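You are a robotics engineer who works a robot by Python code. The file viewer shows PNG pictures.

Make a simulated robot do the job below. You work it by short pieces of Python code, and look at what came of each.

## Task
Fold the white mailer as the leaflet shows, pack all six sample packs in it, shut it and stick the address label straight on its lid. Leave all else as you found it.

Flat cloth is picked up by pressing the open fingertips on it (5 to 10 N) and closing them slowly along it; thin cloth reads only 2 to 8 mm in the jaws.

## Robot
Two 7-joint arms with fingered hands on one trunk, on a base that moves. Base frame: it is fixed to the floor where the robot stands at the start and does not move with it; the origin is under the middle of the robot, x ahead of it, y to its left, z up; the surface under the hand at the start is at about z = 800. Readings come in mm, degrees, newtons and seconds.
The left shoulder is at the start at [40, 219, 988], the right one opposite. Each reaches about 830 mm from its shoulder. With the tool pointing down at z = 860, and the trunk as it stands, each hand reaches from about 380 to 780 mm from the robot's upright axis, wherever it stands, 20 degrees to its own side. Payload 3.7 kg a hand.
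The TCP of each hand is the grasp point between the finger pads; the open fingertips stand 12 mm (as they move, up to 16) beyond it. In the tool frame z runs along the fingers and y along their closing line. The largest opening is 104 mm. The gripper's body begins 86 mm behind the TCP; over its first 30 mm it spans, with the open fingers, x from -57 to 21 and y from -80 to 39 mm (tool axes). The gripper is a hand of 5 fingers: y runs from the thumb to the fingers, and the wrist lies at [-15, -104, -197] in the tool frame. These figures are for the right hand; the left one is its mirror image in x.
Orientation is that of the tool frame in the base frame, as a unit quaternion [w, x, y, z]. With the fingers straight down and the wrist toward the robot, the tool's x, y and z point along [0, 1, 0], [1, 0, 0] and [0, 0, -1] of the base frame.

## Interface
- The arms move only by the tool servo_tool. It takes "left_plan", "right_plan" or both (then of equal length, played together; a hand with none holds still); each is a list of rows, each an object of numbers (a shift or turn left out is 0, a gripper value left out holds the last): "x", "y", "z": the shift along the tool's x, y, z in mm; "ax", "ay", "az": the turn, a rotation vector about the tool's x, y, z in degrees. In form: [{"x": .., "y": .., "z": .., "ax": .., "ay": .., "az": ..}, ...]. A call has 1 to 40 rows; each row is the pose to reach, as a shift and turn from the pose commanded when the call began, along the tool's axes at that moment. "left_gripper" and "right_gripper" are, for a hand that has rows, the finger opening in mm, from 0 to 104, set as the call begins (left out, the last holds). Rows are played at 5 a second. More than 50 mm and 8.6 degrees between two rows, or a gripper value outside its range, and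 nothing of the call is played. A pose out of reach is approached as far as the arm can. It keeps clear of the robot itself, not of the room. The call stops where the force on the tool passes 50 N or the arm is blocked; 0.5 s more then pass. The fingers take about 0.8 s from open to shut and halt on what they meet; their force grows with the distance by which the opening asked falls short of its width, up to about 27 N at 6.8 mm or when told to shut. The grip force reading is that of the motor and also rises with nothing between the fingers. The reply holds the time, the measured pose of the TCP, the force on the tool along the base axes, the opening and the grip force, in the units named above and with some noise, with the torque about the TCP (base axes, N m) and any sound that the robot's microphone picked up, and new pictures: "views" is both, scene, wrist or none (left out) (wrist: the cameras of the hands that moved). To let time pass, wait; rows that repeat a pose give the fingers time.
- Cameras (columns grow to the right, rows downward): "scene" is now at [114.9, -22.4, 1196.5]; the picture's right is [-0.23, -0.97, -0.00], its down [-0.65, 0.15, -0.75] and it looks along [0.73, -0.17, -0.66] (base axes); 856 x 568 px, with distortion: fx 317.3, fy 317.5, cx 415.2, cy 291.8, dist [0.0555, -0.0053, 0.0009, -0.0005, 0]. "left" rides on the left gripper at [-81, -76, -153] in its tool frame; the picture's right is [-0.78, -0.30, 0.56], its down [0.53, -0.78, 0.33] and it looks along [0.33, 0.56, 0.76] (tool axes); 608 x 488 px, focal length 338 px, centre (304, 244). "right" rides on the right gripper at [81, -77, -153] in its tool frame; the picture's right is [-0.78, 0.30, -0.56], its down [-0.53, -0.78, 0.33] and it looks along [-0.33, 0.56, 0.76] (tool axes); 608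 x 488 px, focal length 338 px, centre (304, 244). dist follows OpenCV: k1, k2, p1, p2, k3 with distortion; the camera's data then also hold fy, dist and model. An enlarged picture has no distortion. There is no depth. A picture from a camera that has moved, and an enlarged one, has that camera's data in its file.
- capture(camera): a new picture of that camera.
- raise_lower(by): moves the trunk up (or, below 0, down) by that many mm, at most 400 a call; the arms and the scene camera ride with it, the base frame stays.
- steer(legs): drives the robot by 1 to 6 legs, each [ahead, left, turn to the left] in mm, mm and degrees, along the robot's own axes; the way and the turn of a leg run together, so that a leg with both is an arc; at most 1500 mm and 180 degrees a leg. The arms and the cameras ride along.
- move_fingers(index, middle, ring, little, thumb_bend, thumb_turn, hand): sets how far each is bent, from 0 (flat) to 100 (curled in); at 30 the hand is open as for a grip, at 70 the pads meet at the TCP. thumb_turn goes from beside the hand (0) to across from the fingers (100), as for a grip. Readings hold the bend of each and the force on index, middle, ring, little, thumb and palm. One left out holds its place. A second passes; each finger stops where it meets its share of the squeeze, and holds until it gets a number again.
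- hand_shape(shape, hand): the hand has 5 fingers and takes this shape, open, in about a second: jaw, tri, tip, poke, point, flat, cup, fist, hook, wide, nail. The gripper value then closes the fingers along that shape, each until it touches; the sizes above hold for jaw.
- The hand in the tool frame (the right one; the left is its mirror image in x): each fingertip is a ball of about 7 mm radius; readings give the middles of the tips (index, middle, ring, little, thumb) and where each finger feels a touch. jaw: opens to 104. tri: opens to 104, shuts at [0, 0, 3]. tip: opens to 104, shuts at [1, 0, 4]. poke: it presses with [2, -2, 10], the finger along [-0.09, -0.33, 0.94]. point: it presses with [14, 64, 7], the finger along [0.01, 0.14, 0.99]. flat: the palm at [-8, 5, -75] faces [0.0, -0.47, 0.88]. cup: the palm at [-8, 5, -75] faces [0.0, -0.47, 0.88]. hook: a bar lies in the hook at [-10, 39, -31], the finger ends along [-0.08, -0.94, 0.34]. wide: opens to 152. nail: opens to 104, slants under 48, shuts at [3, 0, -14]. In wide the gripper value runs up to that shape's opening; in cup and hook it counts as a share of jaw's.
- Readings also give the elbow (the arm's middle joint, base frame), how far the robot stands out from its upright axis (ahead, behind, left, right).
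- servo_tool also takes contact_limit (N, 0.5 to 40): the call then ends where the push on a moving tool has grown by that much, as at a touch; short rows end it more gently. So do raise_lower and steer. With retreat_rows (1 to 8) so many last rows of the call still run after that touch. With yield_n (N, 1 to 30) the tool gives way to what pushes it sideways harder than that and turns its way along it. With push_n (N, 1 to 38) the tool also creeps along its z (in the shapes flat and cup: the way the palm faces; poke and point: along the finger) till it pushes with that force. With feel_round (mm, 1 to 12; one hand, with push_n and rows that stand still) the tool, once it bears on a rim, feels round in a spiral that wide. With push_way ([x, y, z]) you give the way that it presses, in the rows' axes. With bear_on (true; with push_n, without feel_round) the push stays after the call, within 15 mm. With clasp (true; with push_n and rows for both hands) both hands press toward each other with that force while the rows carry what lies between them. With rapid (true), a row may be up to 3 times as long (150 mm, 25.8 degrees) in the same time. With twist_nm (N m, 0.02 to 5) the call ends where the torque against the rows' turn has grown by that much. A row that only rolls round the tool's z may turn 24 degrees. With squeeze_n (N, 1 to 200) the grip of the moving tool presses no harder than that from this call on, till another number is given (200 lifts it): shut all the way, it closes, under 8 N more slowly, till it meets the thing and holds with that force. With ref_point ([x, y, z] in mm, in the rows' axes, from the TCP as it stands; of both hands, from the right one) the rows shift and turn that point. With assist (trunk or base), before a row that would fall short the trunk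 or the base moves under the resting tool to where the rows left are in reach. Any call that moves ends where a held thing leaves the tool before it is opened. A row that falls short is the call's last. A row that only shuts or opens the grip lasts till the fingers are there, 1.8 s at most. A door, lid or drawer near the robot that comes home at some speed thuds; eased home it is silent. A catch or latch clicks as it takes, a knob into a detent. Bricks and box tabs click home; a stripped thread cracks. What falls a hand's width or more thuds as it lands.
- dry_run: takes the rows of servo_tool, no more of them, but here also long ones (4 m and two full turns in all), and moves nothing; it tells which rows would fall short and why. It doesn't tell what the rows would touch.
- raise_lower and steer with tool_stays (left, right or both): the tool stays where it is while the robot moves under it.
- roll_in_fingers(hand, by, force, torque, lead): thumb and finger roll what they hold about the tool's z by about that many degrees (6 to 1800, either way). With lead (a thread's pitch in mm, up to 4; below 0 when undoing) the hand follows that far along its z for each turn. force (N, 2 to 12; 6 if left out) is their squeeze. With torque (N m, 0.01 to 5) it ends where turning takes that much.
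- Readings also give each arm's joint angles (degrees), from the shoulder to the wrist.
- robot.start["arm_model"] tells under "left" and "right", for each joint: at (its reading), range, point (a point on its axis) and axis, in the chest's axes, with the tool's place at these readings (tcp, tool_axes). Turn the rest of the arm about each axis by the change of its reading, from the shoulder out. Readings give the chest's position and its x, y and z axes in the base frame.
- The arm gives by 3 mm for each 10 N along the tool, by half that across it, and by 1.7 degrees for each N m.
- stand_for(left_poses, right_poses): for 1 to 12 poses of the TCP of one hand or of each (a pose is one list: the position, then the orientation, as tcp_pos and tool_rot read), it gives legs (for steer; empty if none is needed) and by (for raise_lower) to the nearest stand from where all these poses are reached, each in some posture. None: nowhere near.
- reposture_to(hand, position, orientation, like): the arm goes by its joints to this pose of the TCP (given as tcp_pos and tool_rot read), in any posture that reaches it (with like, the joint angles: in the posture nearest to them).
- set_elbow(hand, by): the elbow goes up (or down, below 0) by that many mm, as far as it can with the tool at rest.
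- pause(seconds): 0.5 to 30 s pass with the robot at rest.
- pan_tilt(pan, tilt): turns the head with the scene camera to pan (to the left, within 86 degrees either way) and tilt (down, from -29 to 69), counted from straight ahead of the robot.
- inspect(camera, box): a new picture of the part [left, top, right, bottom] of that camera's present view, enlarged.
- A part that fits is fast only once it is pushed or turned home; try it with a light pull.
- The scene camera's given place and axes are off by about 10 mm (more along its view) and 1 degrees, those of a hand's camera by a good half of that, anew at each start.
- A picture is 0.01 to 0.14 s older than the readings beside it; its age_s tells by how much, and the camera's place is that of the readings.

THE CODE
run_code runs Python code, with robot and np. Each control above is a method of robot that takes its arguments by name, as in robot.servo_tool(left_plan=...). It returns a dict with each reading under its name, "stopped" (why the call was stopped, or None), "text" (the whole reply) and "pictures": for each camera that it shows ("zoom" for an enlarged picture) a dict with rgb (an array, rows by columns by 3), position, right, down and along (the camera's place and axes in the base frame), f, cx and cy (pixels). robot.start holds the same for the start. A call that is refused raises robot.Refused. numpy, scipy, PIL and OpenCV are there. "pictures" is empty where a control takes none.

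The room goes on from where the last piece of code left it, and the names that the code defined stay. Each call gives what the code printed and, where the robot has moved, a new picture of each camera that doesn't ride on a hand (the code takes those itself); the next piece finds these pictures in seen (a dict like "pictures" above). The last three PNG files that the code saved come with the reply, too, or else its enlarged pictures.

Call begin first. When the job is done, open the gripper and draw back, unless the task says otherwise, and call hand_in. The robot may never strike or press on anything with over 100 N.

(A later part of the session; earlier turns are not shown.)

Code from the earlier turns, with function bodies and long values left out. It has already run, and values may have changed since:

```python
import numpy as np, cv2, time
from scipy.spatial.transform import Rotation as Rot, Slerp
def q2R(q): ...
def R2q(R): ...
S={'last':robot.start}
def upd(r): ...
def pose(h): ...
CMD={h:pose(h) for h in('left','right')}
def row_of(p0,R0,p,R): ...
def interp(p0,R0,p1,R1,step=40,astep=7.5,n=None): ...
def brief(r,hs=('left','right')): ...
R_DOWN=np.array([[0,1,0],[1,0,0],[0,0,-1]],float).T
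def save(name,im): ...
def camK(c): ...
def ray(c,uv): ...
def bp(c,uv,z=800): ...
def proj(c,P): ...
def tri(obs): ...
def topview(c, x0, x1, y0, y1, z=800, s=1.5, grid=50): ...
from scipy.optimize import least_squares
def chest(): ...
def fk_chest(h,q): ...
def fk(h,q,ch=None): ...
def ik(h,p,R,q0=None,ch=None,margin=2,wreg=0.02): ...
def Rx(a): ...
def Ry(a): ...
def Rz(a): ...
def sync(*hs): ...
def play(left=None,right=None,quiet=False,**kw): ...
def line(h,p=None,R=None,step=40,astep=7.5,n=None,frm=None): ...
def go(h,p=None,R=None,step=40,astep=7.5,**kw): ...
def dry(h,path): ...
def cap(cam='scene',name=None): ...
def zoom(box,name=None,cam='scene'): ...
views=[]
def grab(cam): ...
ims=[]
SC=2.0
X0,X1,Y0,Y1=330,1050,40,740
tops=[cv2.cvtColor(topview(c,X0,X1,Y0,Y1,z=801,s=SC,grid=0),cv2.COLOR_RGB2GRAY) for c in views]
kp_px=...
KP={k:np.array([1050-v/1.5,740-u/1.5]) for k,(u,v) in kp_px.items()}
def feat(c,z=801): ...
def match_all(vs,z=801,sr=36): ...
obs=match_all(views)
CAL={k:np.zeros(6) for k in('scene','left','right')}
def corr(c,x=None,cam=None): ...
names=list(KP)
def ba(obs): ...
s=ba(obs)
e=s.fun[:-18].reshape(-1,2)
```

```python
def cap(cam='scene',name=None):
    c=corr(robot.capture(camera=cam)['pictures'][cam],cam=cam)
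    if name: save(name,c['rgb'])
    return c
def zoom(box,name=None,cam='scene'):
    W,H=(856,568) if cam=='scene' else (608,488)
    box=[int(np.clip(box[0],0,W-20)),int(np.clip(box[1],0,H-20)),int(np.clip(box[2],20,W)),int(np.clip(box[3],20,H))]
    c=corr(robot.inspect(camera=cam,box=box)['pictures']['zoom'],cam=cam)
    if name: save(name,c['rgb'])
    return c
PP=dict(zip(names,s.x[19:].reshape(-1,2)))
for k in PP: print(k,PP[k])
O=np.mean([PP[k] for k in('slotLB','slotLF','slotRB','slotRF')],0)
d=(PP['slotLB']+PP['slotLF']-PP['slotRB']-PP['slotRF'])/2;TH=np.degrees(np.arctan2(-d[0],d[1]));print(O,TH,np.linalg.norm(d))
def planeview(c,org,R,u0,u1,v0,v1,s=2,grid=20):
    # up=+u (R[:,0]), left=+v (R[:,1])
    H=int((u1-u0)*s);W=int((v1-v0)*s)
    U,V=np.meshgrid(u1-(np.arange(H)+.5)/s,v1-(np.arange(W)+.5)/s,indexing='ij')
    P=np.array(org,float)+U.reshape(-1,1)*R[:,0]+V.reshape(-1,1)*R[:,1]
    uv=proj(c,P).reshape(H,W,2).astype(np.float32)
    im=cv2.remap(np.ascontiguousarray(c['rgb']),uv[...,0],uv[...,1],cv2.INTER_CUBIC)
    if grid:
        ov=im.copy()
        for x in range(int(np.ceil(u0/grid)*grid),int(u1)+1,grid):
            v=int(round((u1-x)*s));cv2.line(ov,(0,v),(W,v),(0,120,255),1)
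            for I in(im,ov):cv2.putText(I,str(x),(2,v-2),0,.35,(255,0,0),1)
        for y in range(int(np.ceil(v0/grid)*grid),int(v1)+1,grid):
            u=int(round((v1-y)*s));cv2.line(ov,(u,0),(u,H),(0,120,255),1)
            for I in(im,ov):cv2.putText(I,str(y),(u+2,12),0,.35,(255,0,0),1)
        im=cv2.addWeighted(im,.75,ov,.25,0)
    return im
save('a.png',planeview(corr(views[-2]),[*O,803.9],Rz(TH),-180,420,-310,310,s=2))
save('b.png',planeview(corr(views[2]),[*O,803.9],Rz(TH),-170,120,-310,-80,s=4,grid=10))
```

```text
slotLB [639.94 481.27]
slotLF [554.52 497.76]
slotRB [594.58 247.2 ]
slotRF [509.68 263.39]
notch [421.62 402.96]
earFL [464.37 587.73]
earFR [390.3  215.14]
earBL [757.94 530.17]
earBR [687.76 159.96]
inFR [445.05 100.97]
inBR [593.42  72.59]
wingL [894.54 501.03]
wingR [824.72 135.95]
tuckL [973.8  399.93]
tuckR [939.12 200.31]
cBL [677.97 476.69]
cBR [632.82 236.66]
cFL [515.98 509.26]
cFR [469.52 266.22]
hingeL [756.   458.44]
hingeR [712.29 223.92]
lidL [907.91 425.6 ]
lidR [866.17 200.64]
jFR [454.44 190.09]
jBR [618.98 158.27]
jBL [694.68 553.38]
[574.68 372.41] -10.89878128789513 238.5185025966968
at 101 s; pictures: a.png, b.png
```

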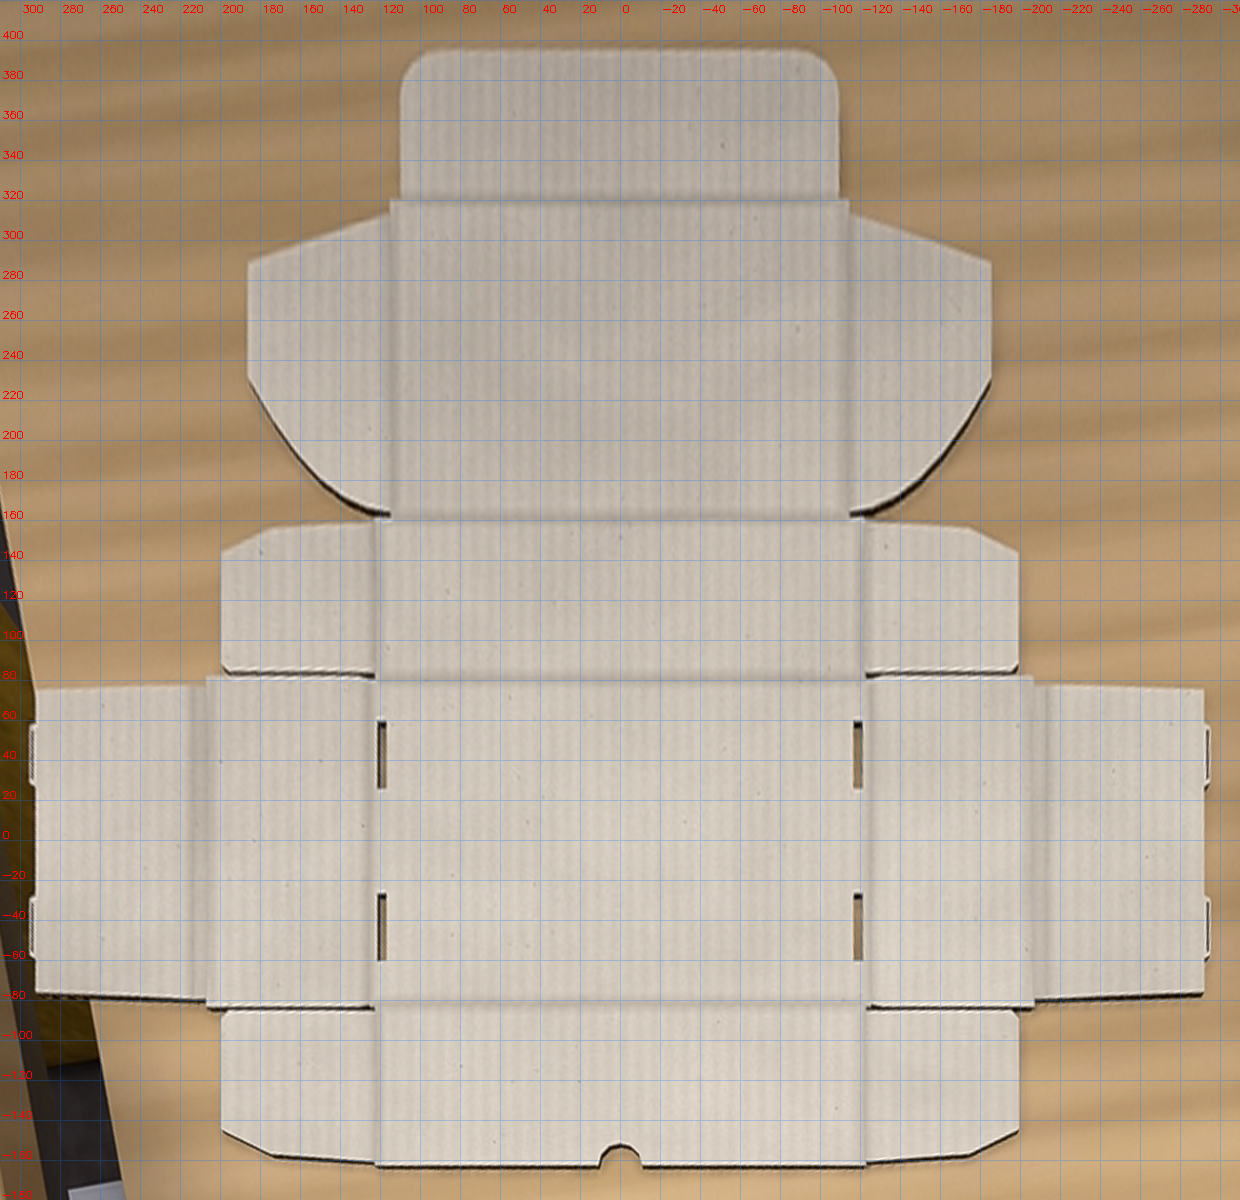

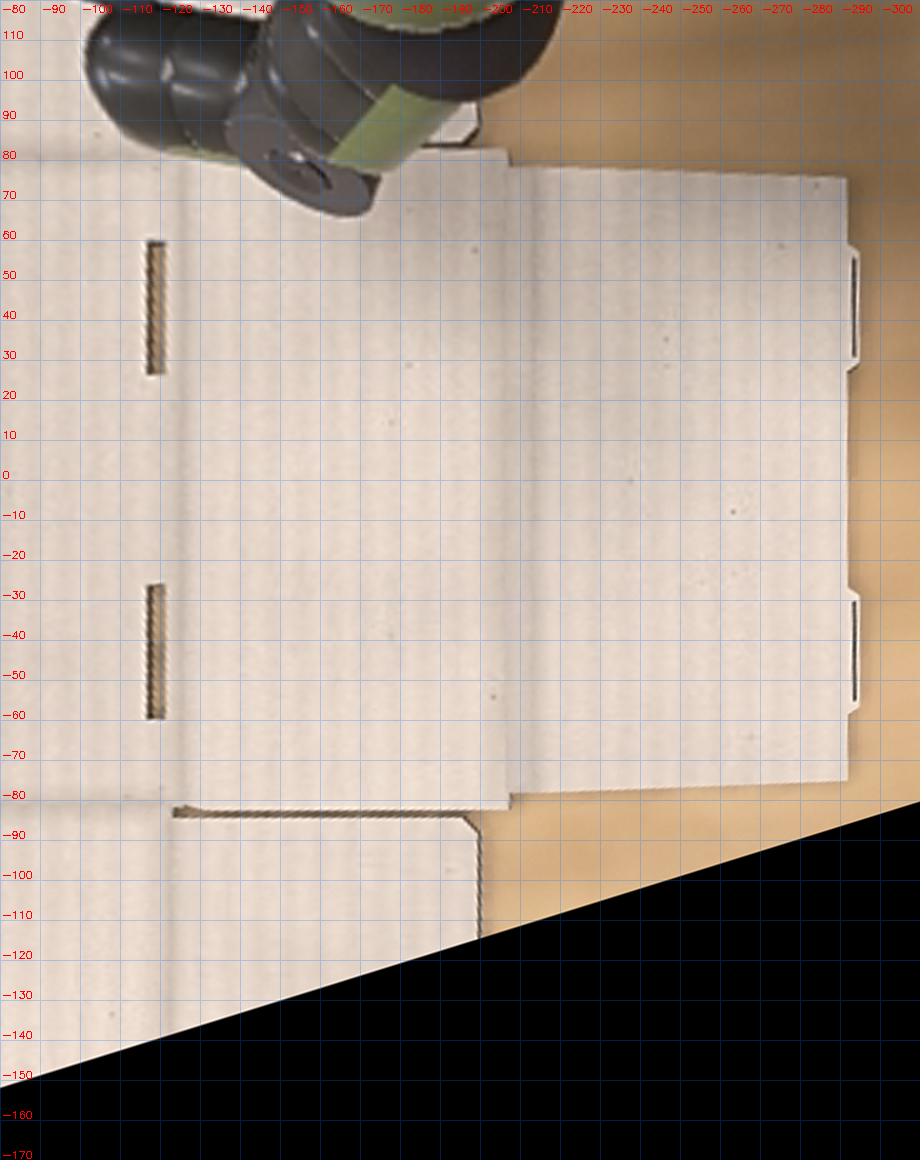

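```python
BX={'O':np.array([*O,803.9]),'TH':TH}
def B(u,v,w=0): return BX['O']+Rz(BX['TH'])@np.array([u,v,w],float)
def toB(P): return (np.array(P,float)-BX['O'])@Rz(BX['TH'])
def RB(R): return Rz(BX['TH'])@R
def tips(h):
    p,R=pose(h);return p+np.array(S[h+'_fingertips'])@R.T
def settle(h,p=None,R=None,tol=0.7,n=2):
    p=CMD[h][0].copy() if p is None else np.array(p,float);R=CMD[h][1].copy() if R is None else R
    for i in range(n):
        pm,Rm=pose(h)
        if np.linalg.norm(pm-p)<tol and np.degrees(Rot.from_matrix(Rm.T@R).magnitude())<0.4: break
        sync(h); play(**{h:line(h,p,R)+[(p,R)]},quiet=True)
    CMD[h]=(p,R)
def mv(h,p=None,R=None,**kw):
    sync(h)
    r=go(h,p,R,quiet=True,**kw)
    if not r['stopped'] and 'out of reach' not in r['text']: settle(h)
    else: sync(h)
    print(h,'at B',toB(pose(h)[0]),'q',S[h+'_joint angles'],'elbow',S[h+'_elbow'],'F',S[h+'_ft_force'],r['stopped'])
    return r
upd(robot.hand_shape(shape='jaw',hand='left'))
RL=RB(Rz(-65)@R_DOWN)
mv('left',B(25,45,120),RL,left_gripper=90)
mv('left',B(25,45,30),RL)
r=go('left',B(25,45,0),RL,step=3,contact_limit=3)
print(toB(tips('left')))
```

```text
left at B [ 25.98  45.53 119.2 ] q [94.2, 14.2, -66.2, 48.1, 100.7, -82.6, -40.5] elbow [352.2, 648.7, 1022.3] F [0.3, -1.0, -0.1] None
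left at B [25.99 47.57 30.2 ] q [84.1, 17.2, -66.6, 54.9, 96.7, -75.6, -41.4] elbow [352.0, 665.6, 969.0] F [-0.1, 0.5, -0.2] None
  !! ["stopped in row 9 (left hand): the force on the tool changed by as much as was asked; the commanded pose now lies on the row's line, as far along as the tool got"]
t=110.9 stopped=stopped in row 9 (left hand): the force on the tool changed by as much as was asked; the commanded pose now lies on the row's line, as far along as the tool got
 left p=[611.1, 412.6, 813.7] q=[0.001, 0.993, 0.122, 0.004] F=[0.0, 0.6, 0.8] w=86.3 ff=[0.0, 1.6, 0.0, 0.0, 0.0, 0.0]
[[45.41 -5.95  7.61]
 [61.08  3.08  5.65]
 [74.72  9.98  8.96]
 [88.02 19.51 25.48]
 [ 5.62 94.75  5.64]]
at 111 s; pictures: scene
```

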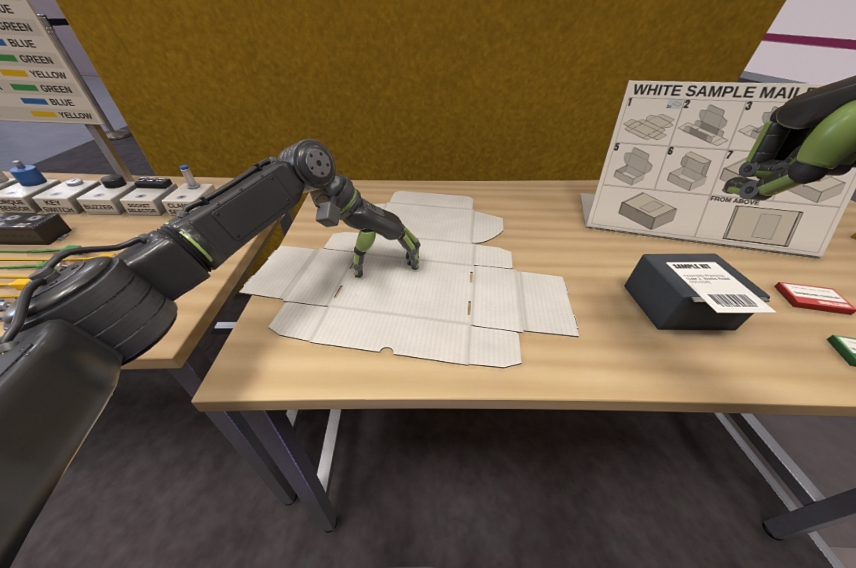

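```python
BX['O'][2]=802.5
r=play(left=[CMD['left']]*8,push_n=8,bear_on=True);print(r['text'][:900])
upd(robot.hand_shape(shape='nail',hand='right'))
RR=RB(R_DOWN)
mv('right',B(-150,-50,100),RR,right_gripper=44)
print(S['right_fingertips'],S['right_bend'])
r=upd(robot.move_fingers(hand='right',index=90))
print(S['right_fingertips'],S['right_bend'])
mv('right',B(-150,-50,15),RR)
print(toB(tips('right')))
c=cap();u=proj(c,B(-160,-50,20));zoom([u[0]-75,u[1]-60,u[0]+75,u[1]+40],'a.png');cap('right','b.png');cap('left','c.png');
```

```text
t=112.7 stopped=None
 left p=[610.8, 412.4, 813.3] q=[0.003, 0.993, 0.121, 0.002] F=[-0.8, 1.2, 8.0] w=87.5 ff=[0.0, 7.7, 0.0, 0.1, 0.0, 0.0]
time_s: 112.7
left_tcp_pos: [610.8, 412.4, 813.3]
left_tool_rot: [0.003, 0.993, 0.121, 0.002]
left_ft_force: [-0.8, 1.2, 8.0]
left_mean force: [-0.42, 0.75, 6.76]
left_still pressing with: 8
left_wrist_torque: [-0.35, -0.18, 0.03]
left_width: 87.5
left_finger_force: 0.0
left_shape: jaw
left_bend: [35.0, 36.0, 35.0, 37.0, 37.0, 98.0]
left_finger forces: [0.0, 7.7, 0.0, 0.1, 0.0, 0.0]
left_fingertips: [[-6.3, 51.8, 3.9], [11.1, 52.6, 2.1], [26.9, 52.6, 1.2], [41.7, 51.1, -15.9], [-0.1, -53.4, 4.0]]
left_touch: [-, [7.7, 52.9, 10.7], -, -, -]
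left_joint angles: [82.6, 17.6, -68.4, 55.0, 97.5, -72.9, -42.6]
left_elbow: [348.5, 668.0, 959.2]
right_tcp_pos: [416.0, 15.9, 1031.6]
right_tool_rot: [0.001, 0.708, 0.706, 0.002]
right_ft_force: [-0.9, -0.4, -0.6]
right_mean force: [0.21, 0.04, -0.13]
right_wrist_torque: [-0.03, 0.01, -0.01]
right_width: 0.0
right_finger_force: 0.1
right_shape: fist

right at B [-150.32  -51.15   98.1 ] q [114.2, 19.9, -92.1, 116.2, 77.8, -95.8, 105.2] elbow [317.6, 61.7, 1116.9] F [0.6, -0.2, 0.0] None
[[1.3, 29.2, -14.2], [-8.8, -4.5, -47.0], [-25.3, -6.8, -55.9], [-36.6, -7.3, -61.6], [0.9, -29.8, -15.5]] [62.0, 93.0, 95.0, 96.0, 40.0, 100.0]
[[6.5, -1.6, -26.9], [-8.8, -4.5, -47.0], [-25.3, -6.8, -55.9], [-36.6, -7.3, -61.6], [0.9, -29.8, -15.5]] [82.0, 93.0, 95.0, 96.0, 40.0, 100.0]
right at B [-150.6   -49.68   15.5 ] q [105.7, 18.6, -100.3, 120.2, 65.7, -92.0, 112.8] elbow [335.6, 69.1, 1072.6] F [0.9, 0.7, -0.4] None
[[-166.56  -45.45   53.94]
 [-155.29  -58.57   62.47]
 [-157.62  -75.08   71.33]
 [-158.14  -86.39   77.  ]
 [-180.47  -48.82   30.88]]
at 121 s; pictures: scene, a.png, b.png, c.png
```

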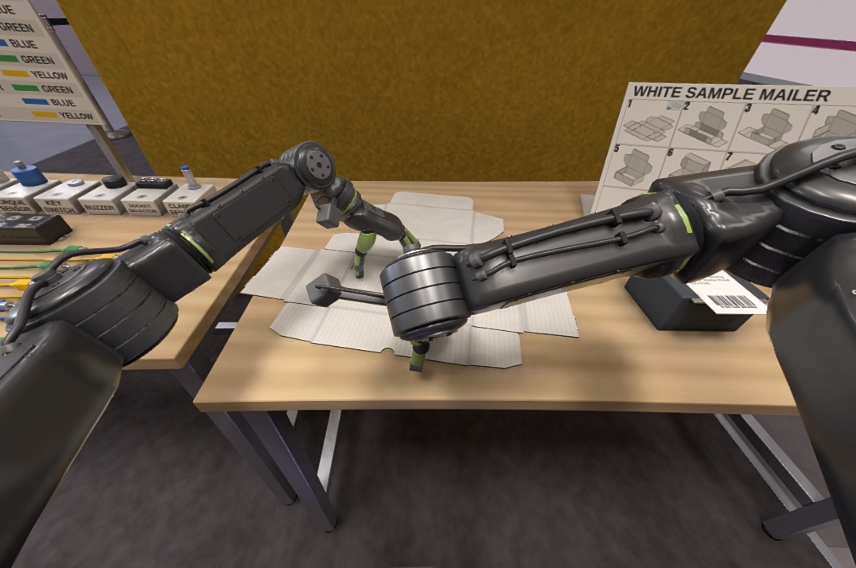

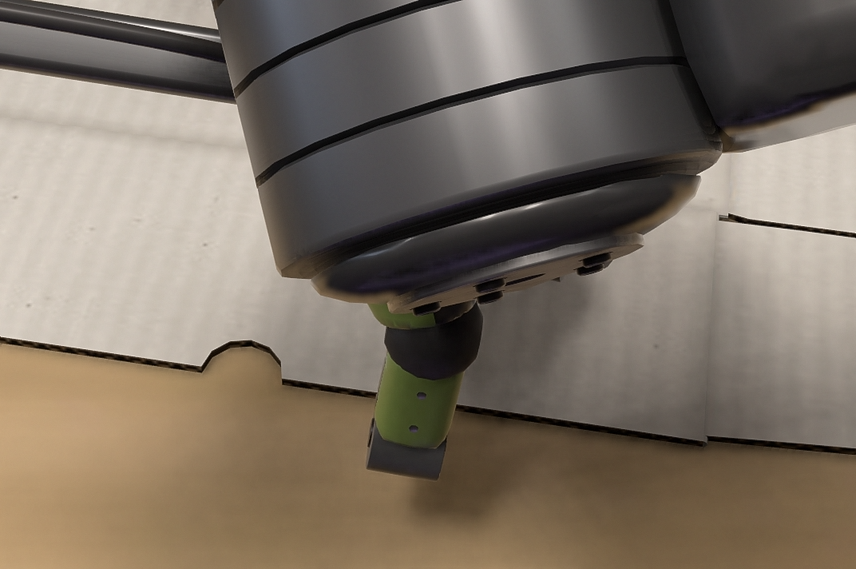

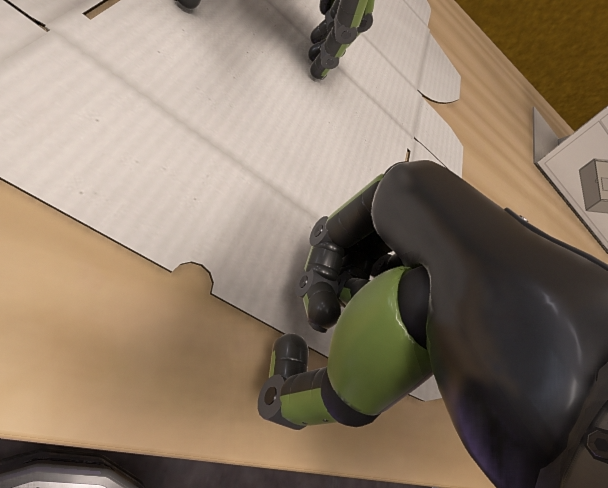

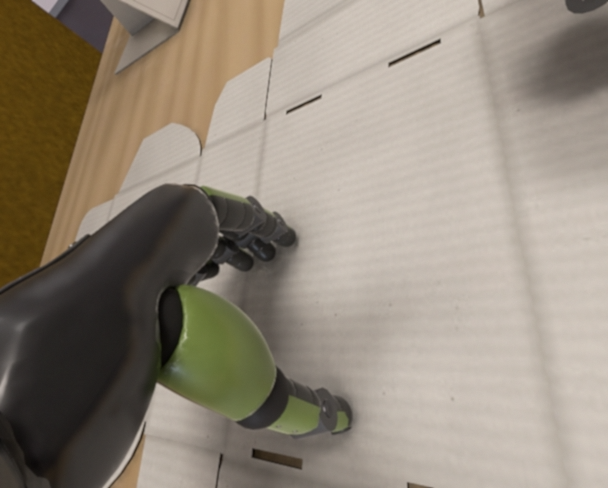

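```python
r=upd(robot.move_fingers(hand='right',index=0))
print(S['right_fingertips'])
r=go('right',B(-148,-50,-14),RR,step=2,contact_limit=2)
print(toB(tips('right')),S.get('right_touch'))
r=play(right=[CMD['right']]*4,push_n=2.5); sync('right')
print(toB(tips('right'))[4],S.get('right_touch'))
c=cap('right');u=proj(c,tips('right')[4]);zoom([u[0]-70,u[1]-55,u[0]+70,u[1]+55],'a.png',cam='right');
```

```text
[[6.3, 11.9, -9.2], [-8.8, -4.5, -47.0], [-25.3, -6.8, -55.9], [-36.6, -7.3, -61.6], [0.9, -29.8, -15.5]]
  !! ["stopped in row 15 (right hand): the force on the tool changed by as much as was asked; the commanded pose now lies on the row's line, as far along as the tool got"]
t=125.8 stopped=stopped in row 15 (right hand): the force on the tool changed by as much as was asked; the commanded pose now lies on the row's line, as far along as the tool got
 right p=[419.8, 352.1, 792.9] q=[0.001, 0.772, 0.636, 0.001] F=[0.0, -0.3, -0.1] w=111.4 ff=[0.0, 0.1, 0.0, 0.0, 0.1, 0.0]
[[ -52.69  -38.56   15.57]
 [-152.9   -58.03   37.38]
 [-155.26  -74.52   46.27]
 [-155.81  -85.82   51.97]
 [-178.09  -48.26    5.82]] None
t=127.1 stopped=None
 right p=[419.6, 352.2, 792.7] q=[0.001, 0.772, 0.636, 0.001] F=[-1.6, 0.9, 2.4] w=111.4 ff=[0.0, 0.1, 0.0, 0.0, 2.5, 0.0]
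[-178.3   -48.2     5.62] [None, None, None, None, [-1.4, -24.3, -7.5]]
at 127 s; pictures: scene, a.png
```

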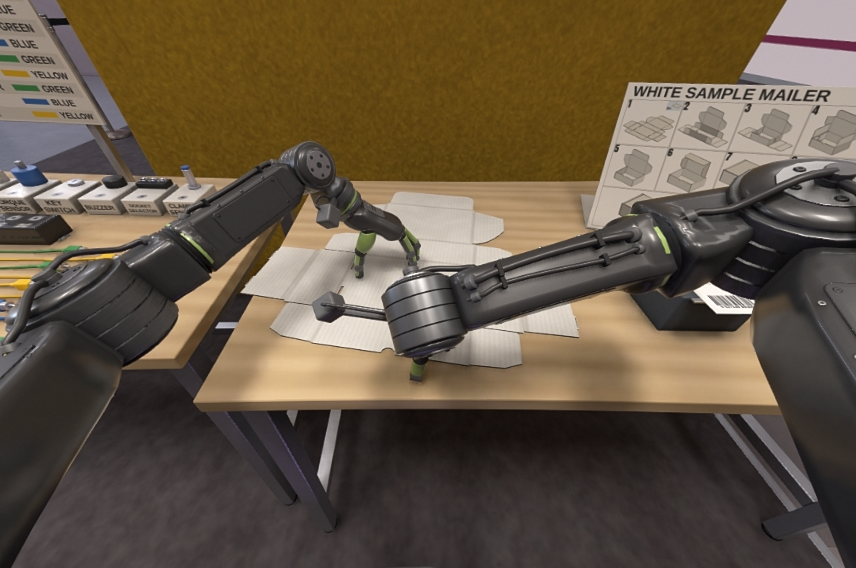

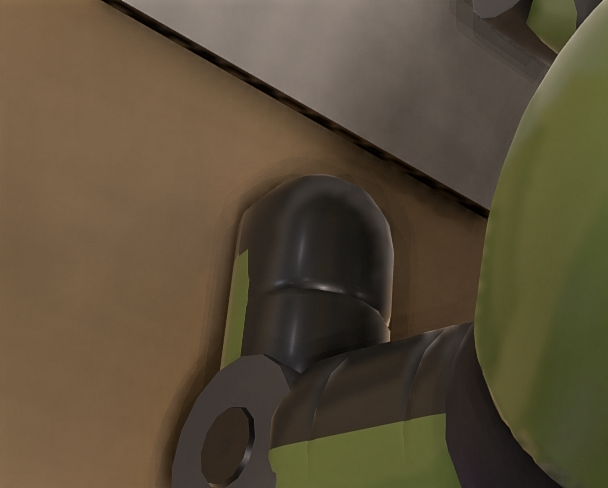

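```python
def fB(h): return np.array(S.get(h+'_ft_force'))@Rz(BX['TH'])
def st(h):
    print(h,'B',toB(pose(h)[0]).round(1),'F',fB(h).round(1),'ff',S[h+'_finger forces'],'touch',S.get(h+'_touch'))
for i in range(7):
    p=CMD['right'][0]+RB(np.eye(3))@np.array([4 if i<2 else 1.5,0,0])
    r=play(right=line('right',p,n=2)+[(p,CMD['right'][1])],quiet=True); st('right')
    if fB('right')[0]<-4.5: break
c=cap('right');u=proj(c,tips('right')[4]);zoom([u[0]-70,u[1]-55,u[0]+70,u[1]+55],'a.png',cam='right');
```

```text
right B [-145.8  -49.9  -10.1] F [-1.5 -0.3  4.1] ff [0.0, 0.0, 0.0, 0.0, 4.4, 0.0] touch [None, None, None, None, [-1.7, -24.2, -6.8]]
right B [-140.6  -49.    -9.2] F [-1.1 -0.4  3.4] ff [0.0, 0.1, 0.0, 0.0, 2.7, 0.0] touch [None, None, None, None, [-3.0, -23.6, -7.1]]
right B [-137.3  -48.8  -10.4] F [ 0.  -0.6  3.3] ff [0.1, 0.0, 0.0, 0.0, 2.6, 0.1] touch [None, None, None, None, [-2.0, -24.4, -6.7]]
right B [-137.   -48.5  -10.4] F [-1.2  0.3  2.9] ff [0.0, 0.0, 0.0, 0.0, 3.0, 0.0] touch [None, None, None, None, [-1.9, -23.8, -7.1]]
right B [-136.1  -49.4   -9.6] F [-3.4 -1.5  4.6] ff [0.0, 0.0, 0.0, 0.0, 5.1, 0.1] touch [None, None, None, None, [-0.9, -24.7, -8.4]]
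right B [-136.4  -48.4   -9.6] F [-3.6  0.3  2.4] ff [0.1, 0.1, 0.0, 0.0, 6.1, 0.0] touch [None, None, None, None, [-1.1, -24.4, -8.0]]
right B [-135.5  -49.3   -9.6] F [-5.2  0.3  3.7] ff [0.0, 0.0, 0.0, 0.0, 6.6, 0.1] touch [None, None, None, None, [-0.4, -26.0, -8.3]]
at 132 s; pictures: scene, a.png
```

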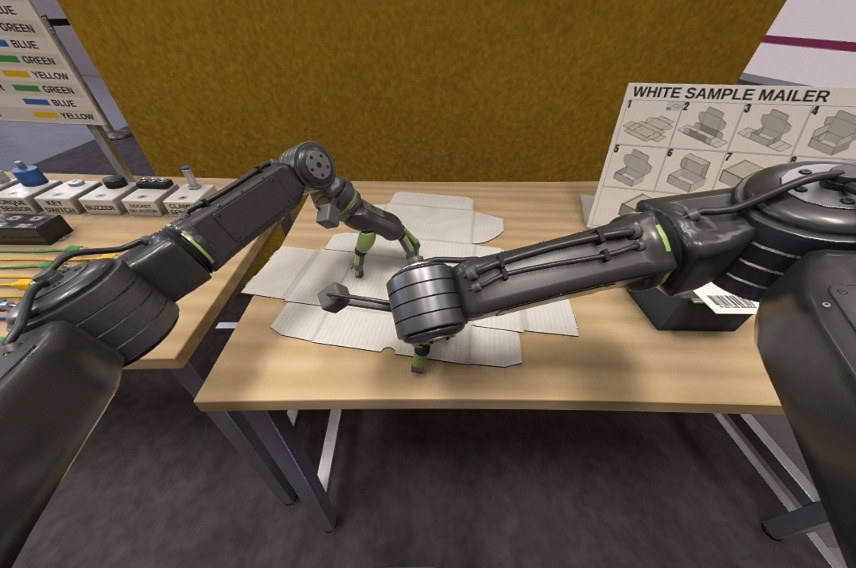

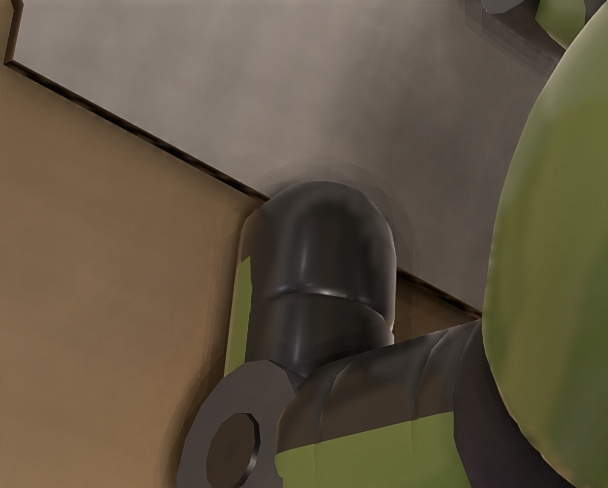

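```python
p0=toB(CMD['right'][0]);print(p0)
def arcF(a,p0=p0,r=81): return B(p0[0]+r*(1-np.cos(np.radians(a))),p0[1],p0[2]+r*np.sin(np.radians(a)))
for a in (3,6,10,15):
    r=play(right=line('right',arcF(a),n=2)+[(arcF(a),RR)],quiet=True); st('right')
c=cap('right','b.png');u=proj(c,tips('right')[4]);zoom([u[0]-70,u[1]-55,u[0]+70,u[1]+55],'a.png',cam='right');
```

```text
[-132.96  -49.16   -9.8 ]
right B [-134.   -48.9   -6.8] F [-4.6 -0.8  0.5] ff [0.1, 0.1, 0.0, 0.0, 4.7, 0.0] touch [None, None, None, None, [-1.5, -26.5, -7.2]]
right B [-134.4  -48.2   -3.2] F [-3.7 -1.2 -1.3] ff [0.1, 0.0, 0.1, 0.0, 3.8, 0.0] touch [None, None, None, None, [-1.9, -25.8, -6.0]]
right B [-132.2  -50.2    1.5] F [-3.9 -1.4 -0.7] ff [0.0, 0.1, 0.0, 0.1, 4.3, 0.0] touch [None, None, None, None, [-2.3, -26.9, -6.5]]
right B [-128.4  -48.6   11.6] F [-0.6  0.5 -0.1] ff [0.1, 0.0, 0.0, 0.0, 0.1, 0.0] touch [None, None, None, None, [-2.3, -26.9, -6.5]]
at 136 s; pictures: scene, b.png, a.png
```

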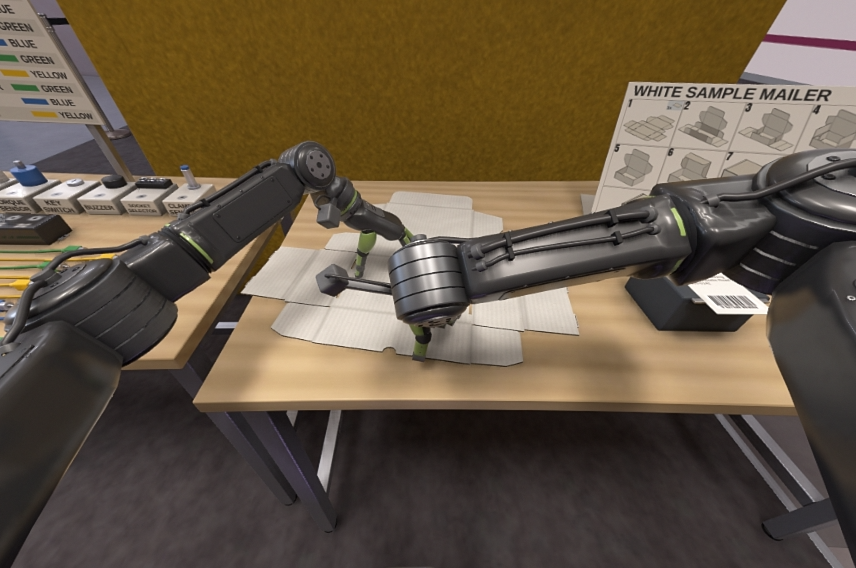

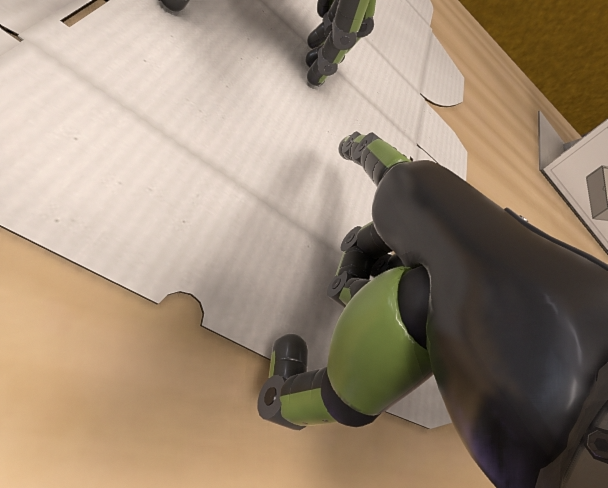

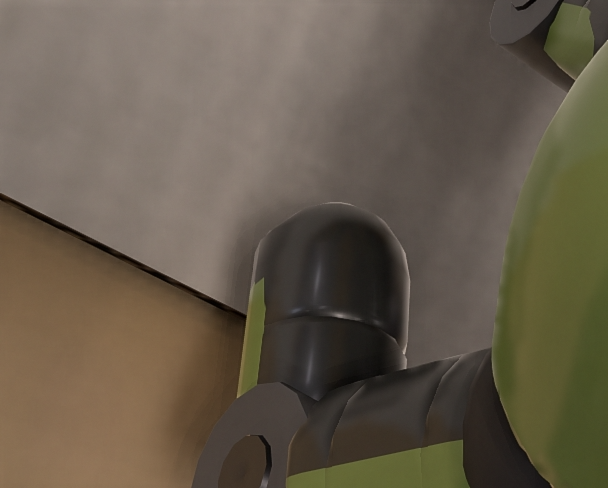

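```python
mv('right',B(-170,-60,60),RR)
mv('right',[400,100,960],R_DOWN)
# ---- box model (blank coords u,v ; top surface w=0)
def mir(pl): return [(u,-v) for u,v in pl]
PAN={ 'base':(None,None,[(-80.5,-125.5),(80.5,-125.5),(80.5,125.5),(-80.5,125.5)]),
 'F':('base',((-80.5,0),(0,1)),[(-80.5,-122.5),(-162,-122.5),(-162,-11),(-155,-8),(-151.5,0),(-155,8),(-162,11),(-162,122.5),(-80.5,122.5)]),
 'K':('base',((80.5,0),(0,-1)),[(80.5,-122.5),(160.5,-122.5),(160.5,122.5),(80.5,122.5)]),
 'lid':('K',((160.5,0),(0,-1)),[(160.5,-114.5),(319.5,-114.5),(319.5,114.5),(160.5,114.5)]),
 'tuck':('lid',((319.5,0),(0,-1)),[(319.5,-110),(374,-110),(389,-104),(396,-89),(396,89),(389,104),(374,110),(319.5,110)])}
for sd,sg in(('L',1),('R',-1)):
    m=(lambda pl:pl) if sg>0 else mir
    PAN['eF'+sd]=('F',((0,122.5*sg),(sg,0)),m([(-84.5,122.5),(-84.5,195),(-89,199.5),(-144.5,199.5),(-157,174),(-160.5,122.5)]))
    PAN['eK'+sd]=('K',((0,122.5*sg),(sg,0)),m([(84.5,122.5),(84.5,195),(89,199.5),(144,199.5),(156.5,174),(160,122.5)]))
    PAN['o'+sd]=('base',((0,125.5*sg),(sg,0)),m([(-82.5,125.5),(-82.5,206.5),(82.5,206.5),(82.5,125.5)]))
    PAN['s'+sd]=('o'+sd,((0,206.5*sg),(sg,0)),m([(-78.5,206.5),(-78.5,213),(78.5,213),(78.5,206.5)]))
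    PAN['i'+sd]=('s'+sd,((0,213*sg),(sg,0)),m([(-78.5,213),(-75.5,292),(-58,292),(-56,295),(-30,295),(-28,292),(28,292),(30,295),(56,295),(58,292),(75.5,292),(78.5,213)]))
    PAN['w'+sd]=('lid',((0,114.5*sg),(sg,0)),m([(164,114.5),(165,125),(170,137),(181,151),(200,167),(231,186),(289,186),(313,114.5)]))
ANG={k:0. for k in PAN}
def panT(k,A=None):
    A=A or ANG
    par,h,_=PAN[k]
    if par is None: return np.eye(3),np.zeros(3)
    Rp,tp=panT(par,A);p=np.array([*h[0],0.]);Rr=Rot.from_rotvec(np.array([*h[1],0.])*np.radians(A[k])).as_matrix()
    return Rp@Rr,Rp@(p-Rr@p)+tp
def pB(k,u,v,w=0,A=None):
    R,t=panT(k,A);return R@np.array([u,v,w],float)+t
def pW(k,u,v,w=0,A=None): return B(*pB(k,u,v,w,A))
SLOTS=[[(a*26.5,b*117),(a*59.5,b*117),(a*59.5,b*121),(a*26.5,b*121)] for a in(1,-1) for b in(1,-1)]
def overlay(c,A=None,only=None,sc=1):
    im=np.ascontiguousarray(c['rgb']).copy()
    if sc!=1: im=cv2.resize(im,None,fx=sc,fy=sc,interpolation=cv2.INTER_CUBIC)
    L=[(k,v[2]) for k,v in PAN.items() if only is None or k in only]+[('base',s_) for s_ in SLOTS]
    for k,pl in L:
        P=np.array([pW(k,u,v,0,A) for u,v in pl+pl[:1]])
        P=np.vstack([np.linspace(P[i],P[i+1],6) for i in range(len(P)-1)])
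        uv=(proj(c,P)+.5)*sc-.5
        if (np.abs(uv)>5000).any(): continue
        cv2.polylines(im,[(uv*16).astype(np.int32)],False,(255,0,0),1,cv2.LINE_AA,4)
    return im
def zoomB(pts,name=None,cam='scene',pad=12,ov=False):
    c=cap(cam);uv=proj(c,np.array(pts));z=zoom([uv[:,0].min()-pad,uv[:,1].min()-pad,uv[:,0].max()+pad,uv[:,1].max()+pad],cam=cam)
    if name: save(name,overlay(z) if ov else z['rgb'])
    return z
REF=cv2.GaussianBlur(planeview(corr(views[-2]),[*O,803.9],Rz(TH),-180,420,-310,310,s=2,grid=0)[...,2].astype(np.float32),(0,0),1.5)
def locate(c,pts=((43,119),(-43,119),(43,-119),(-43,-119)),sr=14,w=(24,12),apply=True,minc=0.6):
    f=cv2.GaussianBlur(planeview(c,BX['O']+[0,0,1.0],Rz(BX['TH']),-180,420,-310,310,s=2,grid=0)[...,2].astype(np.float32),(0,0),1.5);a_=[];b_=[]
    for (u,v) in pts:
        r0=int((420-u)*2);c0=int((310-v)*2);wr,wc=w[0]*2,w[1]*2;s2=sr*2
        T=REF[r0-wr:r0+wr,c0-wc:c0+wc];Wd=f[max(0,r0-wr-s2):r0+wr+s2,max(0,c0-wc-s2):c0+wc+s2]
        m=cv2.matchTemplate(Wd,T,cv2.TM_CCOEFF_NORMED);_,mx,_,(a,b)=cv2.minMaxLoc(m)
        du=-(b+max(0,r0-wr-s2)-(r0-wr))/2;dv=-(a+max(0,c0-wc-s2)-(c0-wc))/2
        print((u,v),round(mx,2),du,dv)
        if mx>minc:a_.append((u,v));b_.append((u+du,v+dv))
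    a_=np.array(a_,float);b_=np.array(b_,float)
    if len(a_)<2: print('too few');return
    am,bm=a_.mean(0),b_.mean(0);H=(a_-am).T@(b_-bm);th=np.degrees(np.arctan2(H[0,1]-H[1,0],H[0,0]+H[1,1]));t=bm-Rz(th)[:2,:2]@am
    print('shift',t,'turn',th,'res',np.abs(a_@Rz(th)[:2,:2].T+t-b_).max())
    if apply: BX['O']=B(t[0],t[1],0);BX['TH']+=th;print(BX)
z=zoomB([B(-170,300),B(-170,-300),B(400,190),B(400,-190),B(80,-300)])
locate(z);save('a.png',overlay(z))
```

```text
right at B [-170.53  -59.93   59.8 ] q [110.0, 20.0, -94.6, 123.2, 73.0, -96.3, 112.7] elbow [326.9, 62.5, 1094.7] F [-0.6, 0.0, 0.4] None
right at B [-119.58 -299.11  156.2 ] q [117.6, 71.5, -84.6, 126.8, 85.6, -88.6, 54.5] elbow [143.6, -139.9, 1054.1] F [0.5, 0.3, 0.3] None
(43, 119) 0.43 13.5 -14.0
(-43, 119) 0.92 2.0 -0.5
(43, -119) 0.99 4.5 -0.5
(-43, -119) 0.99 4.0 -1.0
shift [ 3.16 -0.54] turn 0.49686586461513516 res 0.42122535379454007
{'O': array([577.68, 371.28, 802.5 ]), 'TH': np.float64(-10.401915423279995)}
at 143 s; pictures: scene, a.png
```

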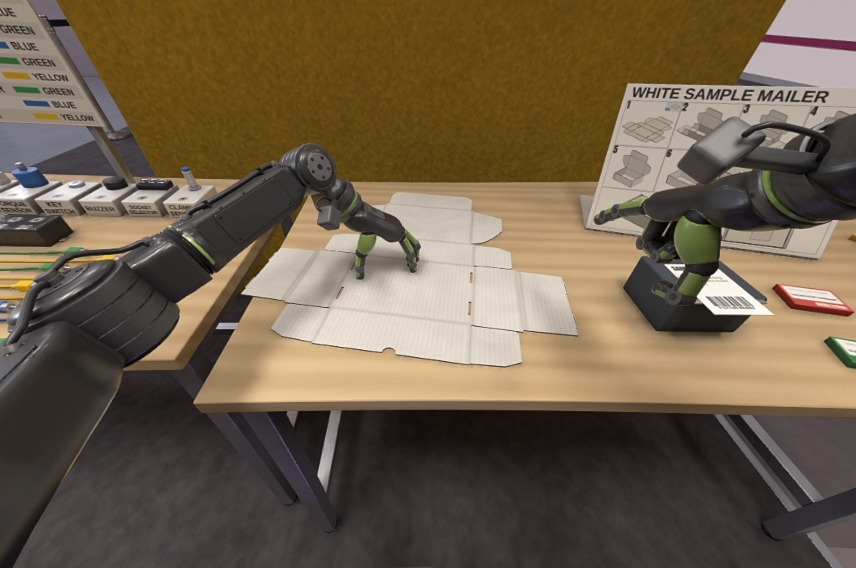

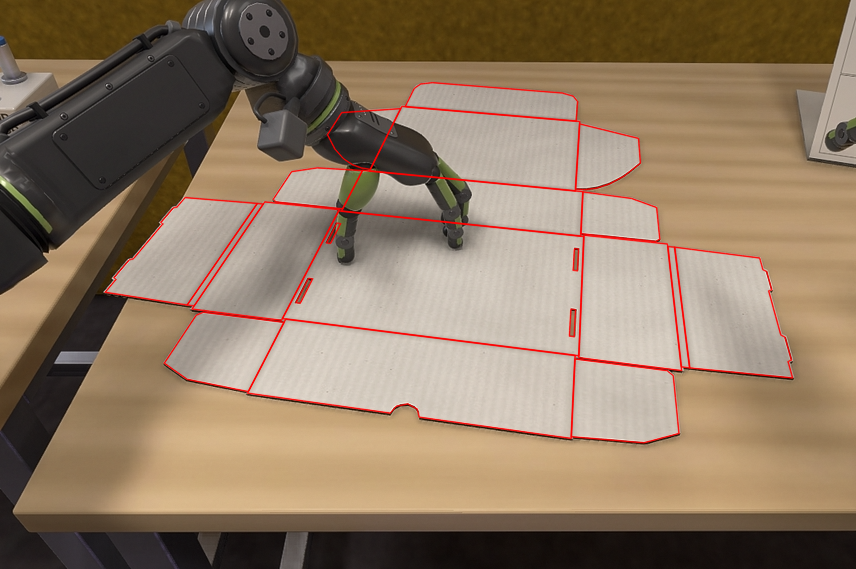

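```python
c=cap()
print('table front',bp(c,[[197,403],[420,401],[700,404]],800),'left',bp(c,[[316,183]],800),'neighbour',bp(c,[[176,360],[296,180]],800))
sync('left');p,R=CMD['left']
r=play(left=[(p,R@Rx(-1.0))]+[(p,R@Rx(-2.0))]*6,push_n=8,bear_on=True);sync('left')
print(S['left_wrist_torque'])
```

```text
table front [[344.86 647.8  800.  ]
 [339.84 354.05 800.  ]
 [336.39 -15.78 800.  ]] left [[1048.34  642.53  800.  ]] neighbour [[ 414.54  710.97  800.  ]
 [1068.08  705.74  800.  ]]
  !! ['stopped in row 4 (left hand): the held thing left the tool; the commanded pose is now the measured one']
t=143.8 stopped=stopped in row 4 (left hand): the held thing left the tool; the commanded pose is now the measured one
 left p=[610.9, 412.8, 813.9] q=[0.008, 0.993, 0.122, 0.003] F=[-0.7, -0.4, 0.8] w=89.6 ff=[0.0, 0.0, 0.1, 0.0, 1.1, 0.0]
[0.02, 0.03, -0.01]
at 144 s; pictures: scene
```

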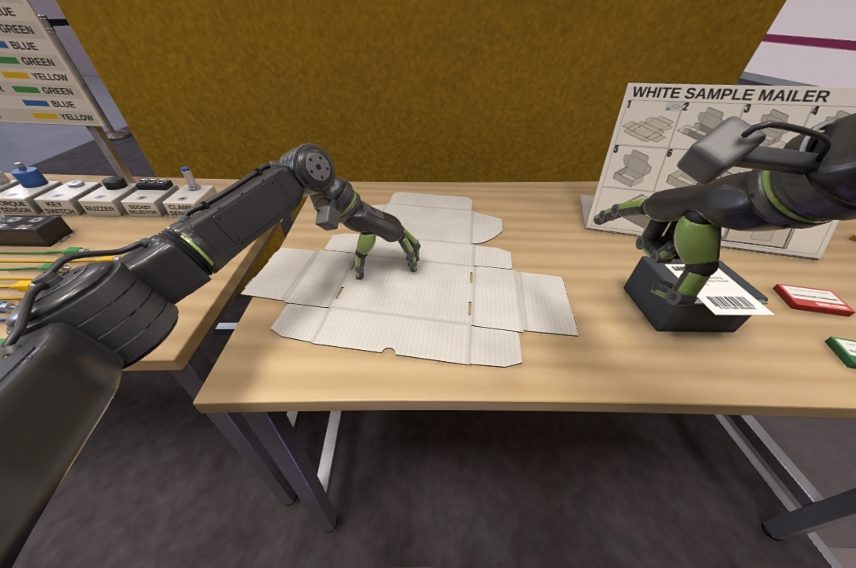

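```python
sync('left')
r=play(left=[CMD['left']]*8,push_n=9,bear_on=True);sync('left')
print(S['left_wrist_torque'])
```

```text
t=145.8 stopped=None
 left p=[610.8, 412.3, 813.7] q=[0.011, 0.992, 0.124, 0.006] F=[1.4, -0.3, 8.8] w=88.6 ff=[0.0, 4.6, 0.0, 0.0, 4.3, 0.1]
[0.0, -0.03, 0.07]
at 146 s; pictures: scene
```

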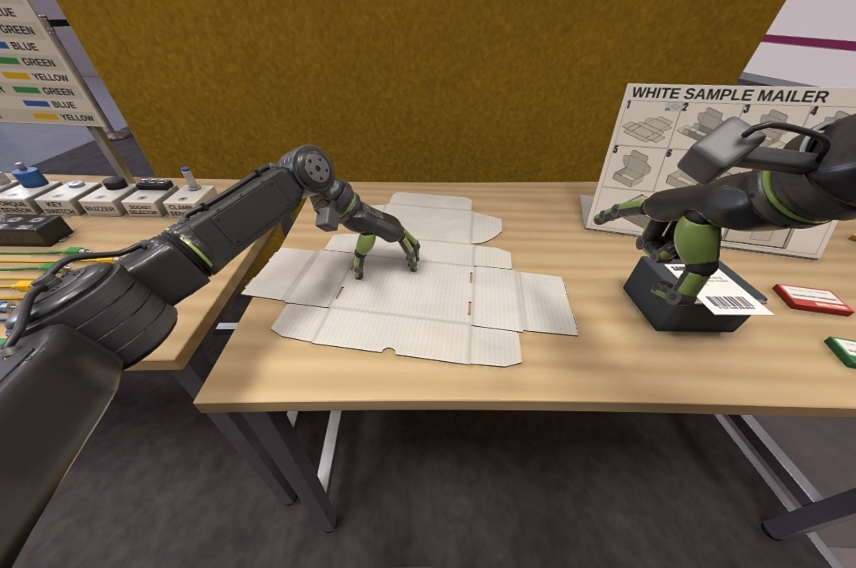

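```python
def drag(h,O2,TH2,push=7,step=8):
    sync(h);p,R=CMD[h];pb=toB(p);dth=TH2-BX['TH']
    O2=np.array([O2[0],O2[1],BX['O'][2]])
    p2=O2+Rz(TH2)@pb;R2=Rz(dth)@R
    r=play(**{h:line(h,p2,R2,step=step,astep=2)+[(p2,R2)]*2},push_n=push,bear_on=True);sync(h)
    pm,Rm=pose(h);dyaw=Rot.from_matrix(Rm@R.T).as_rotvec(degrees=True)[2]
    BX['TH']+=dyaw;o=pm-Rz(BX['TH'])@pb;BX['O']=np.array([o[0],o[1],BX['O'][2]]);print(BX)
    return r
drag('left',(440,375),0)
z=zoomB([B(-170,300),B(-170,-300),B(400,190),B(400,-190),B(80,-300)])
locate(z);save('a.png',overlay(z))
```

```text
t=150.2 stopped=None
 left p=[465.3, 421.8, 814.6] q=[0.009, 0.978, 0.211, 0.008] F=[1.9, -0.1, 7.5] w=89.4 ff=[0.1, 0.3, 0.0, 0.1, 7.4, 0.0]
{'O': array([439.89, 375.6 , 802.5 ]), 'TH': np.float64(-0.300059120365912)}
(43, 119) 0.27 4.0 14.0
(-43, 119) 0.25 -14.0 11.5
(43, -119) 0.56 14.0 7.0
(-43, -119) 0.06 -14.0 6.0
too few
at 150 s; pictures: scene, a.png
```

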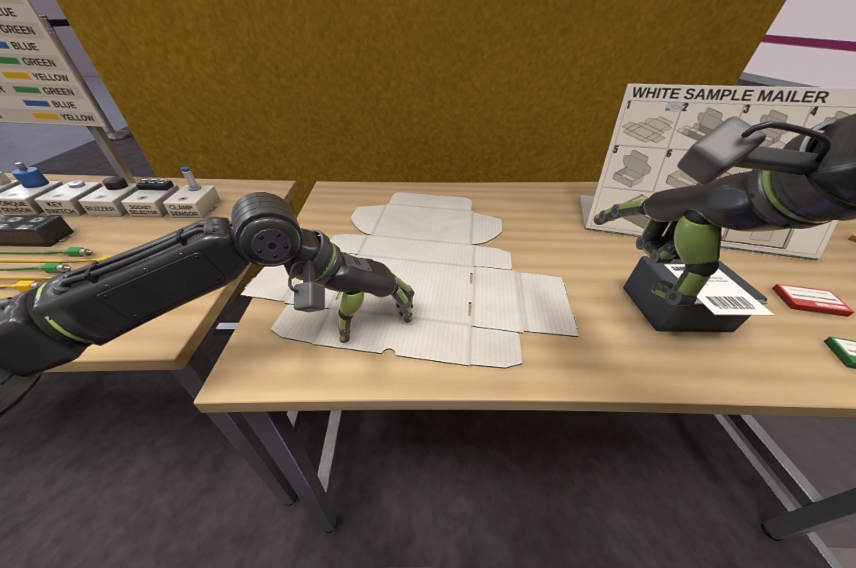

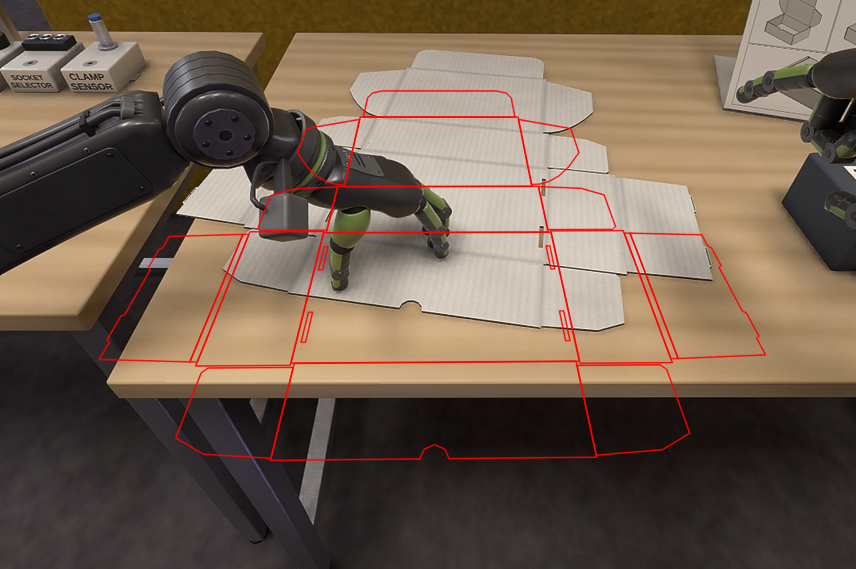

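```python
BX={'O':np.array([577.68,371.28,802.5]),'TH':-10.4}
sync('left');go('left',CMD['left'][0]+[0,0,40],quiet=True)
upd(robot.hand_shape(shape='wide',hand='left'))
RL=RB(Rz(-80)@R_DOWN)
mv('left',B(10,10,40),RL,left_gripper=152)
print(S['left_fingertips'],S['left_width'])
def touchdown(h,depth=60,lim=2.5,step=3):
    r=go(h,CMD[h][0]-[0,0,depth],step=step,contact_limit=lim,quiet=True);sync(h);st(h);return r
def press(h,n=8,rows=7,**kw):
    for i in range(2):
        sync(h);r=play(**{h:[CMD[h]]*rows},push_n=n,bear_on=True,quiet=True,**kw);sync(h)
        if not r['stopped']:break
    st(h);print('torque',S[h+'_wrist_torque']);return r
touchdown('left');press('left');print(toB(tips('left')))
z=zoomB([B(-170,300),B(-170,-300),B(400,190),B(400,-190),B(80,-300)])
locate(z);save('a.png',overlay(z))
```

```text
left at B [ 9.83 11.38 40.9 ] q [85.0, 10.3, -64.4, 47.9, 99.2, -83.2, -54.4] elbow [356.2, 627.2, 974.8] F [-0.1, 0.7, 0.7] None
[[-6.2, 82.1, -14.2], [11.6, 82.8, -13.9], [28.5, 84.0, -16.7], [44.9, 76.5, -36.3], [-0.1, -84.3, -15.5]] 152.1
  !! ["stopped in row 18 (left hand): the force on the tool changed by as much as was asked; the commanded pose now lies on the row's line, as far along as the tool got"]
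left B [10.2 11.2 -6.3] F [0.4 0.5 0.4] ff [0.0, 1.1, 0.0, 0.0, 0.0, 0.0] touch [None, [9.0, 87.7, -5.8], None, None, None]
left B [11.  11.4 -6.8] F [-0.1  1.7  7.8] ff [0.0, 6.4, 0.0, 0.0, 1.9, 0.1] touch [None, [9.2, 87.7, -6.7], None, None, [-0.5, -84.4, -8.8]]
torque [-0.42, -0.04, 0.07]
[[ 19.19 -70.36   8.36]
 [ 36.06 -69.3    7.85]
 [ 53.67 -66.14  11.02]
 [ 68.39 -55.67  30.6 ]
 [ -3.87  94.55   7.69]]
(43, 119) 0.93 -2.5 0.0
(-43, 119) 0.93 -2.0 0.0
(43, -119) 0.99 -1.5 0.0
(-43, -119) 1.0 -1.5 -0.5
shift [-1.88 -0.12] turn 0.1788307795444881 res 0.25979041280655224
{'O': array([575.81, 371.5 , 802.5 ]), 'TH': np.float64(-10.221169220455513)}
at 160 s; pictures: scene, a.png
```

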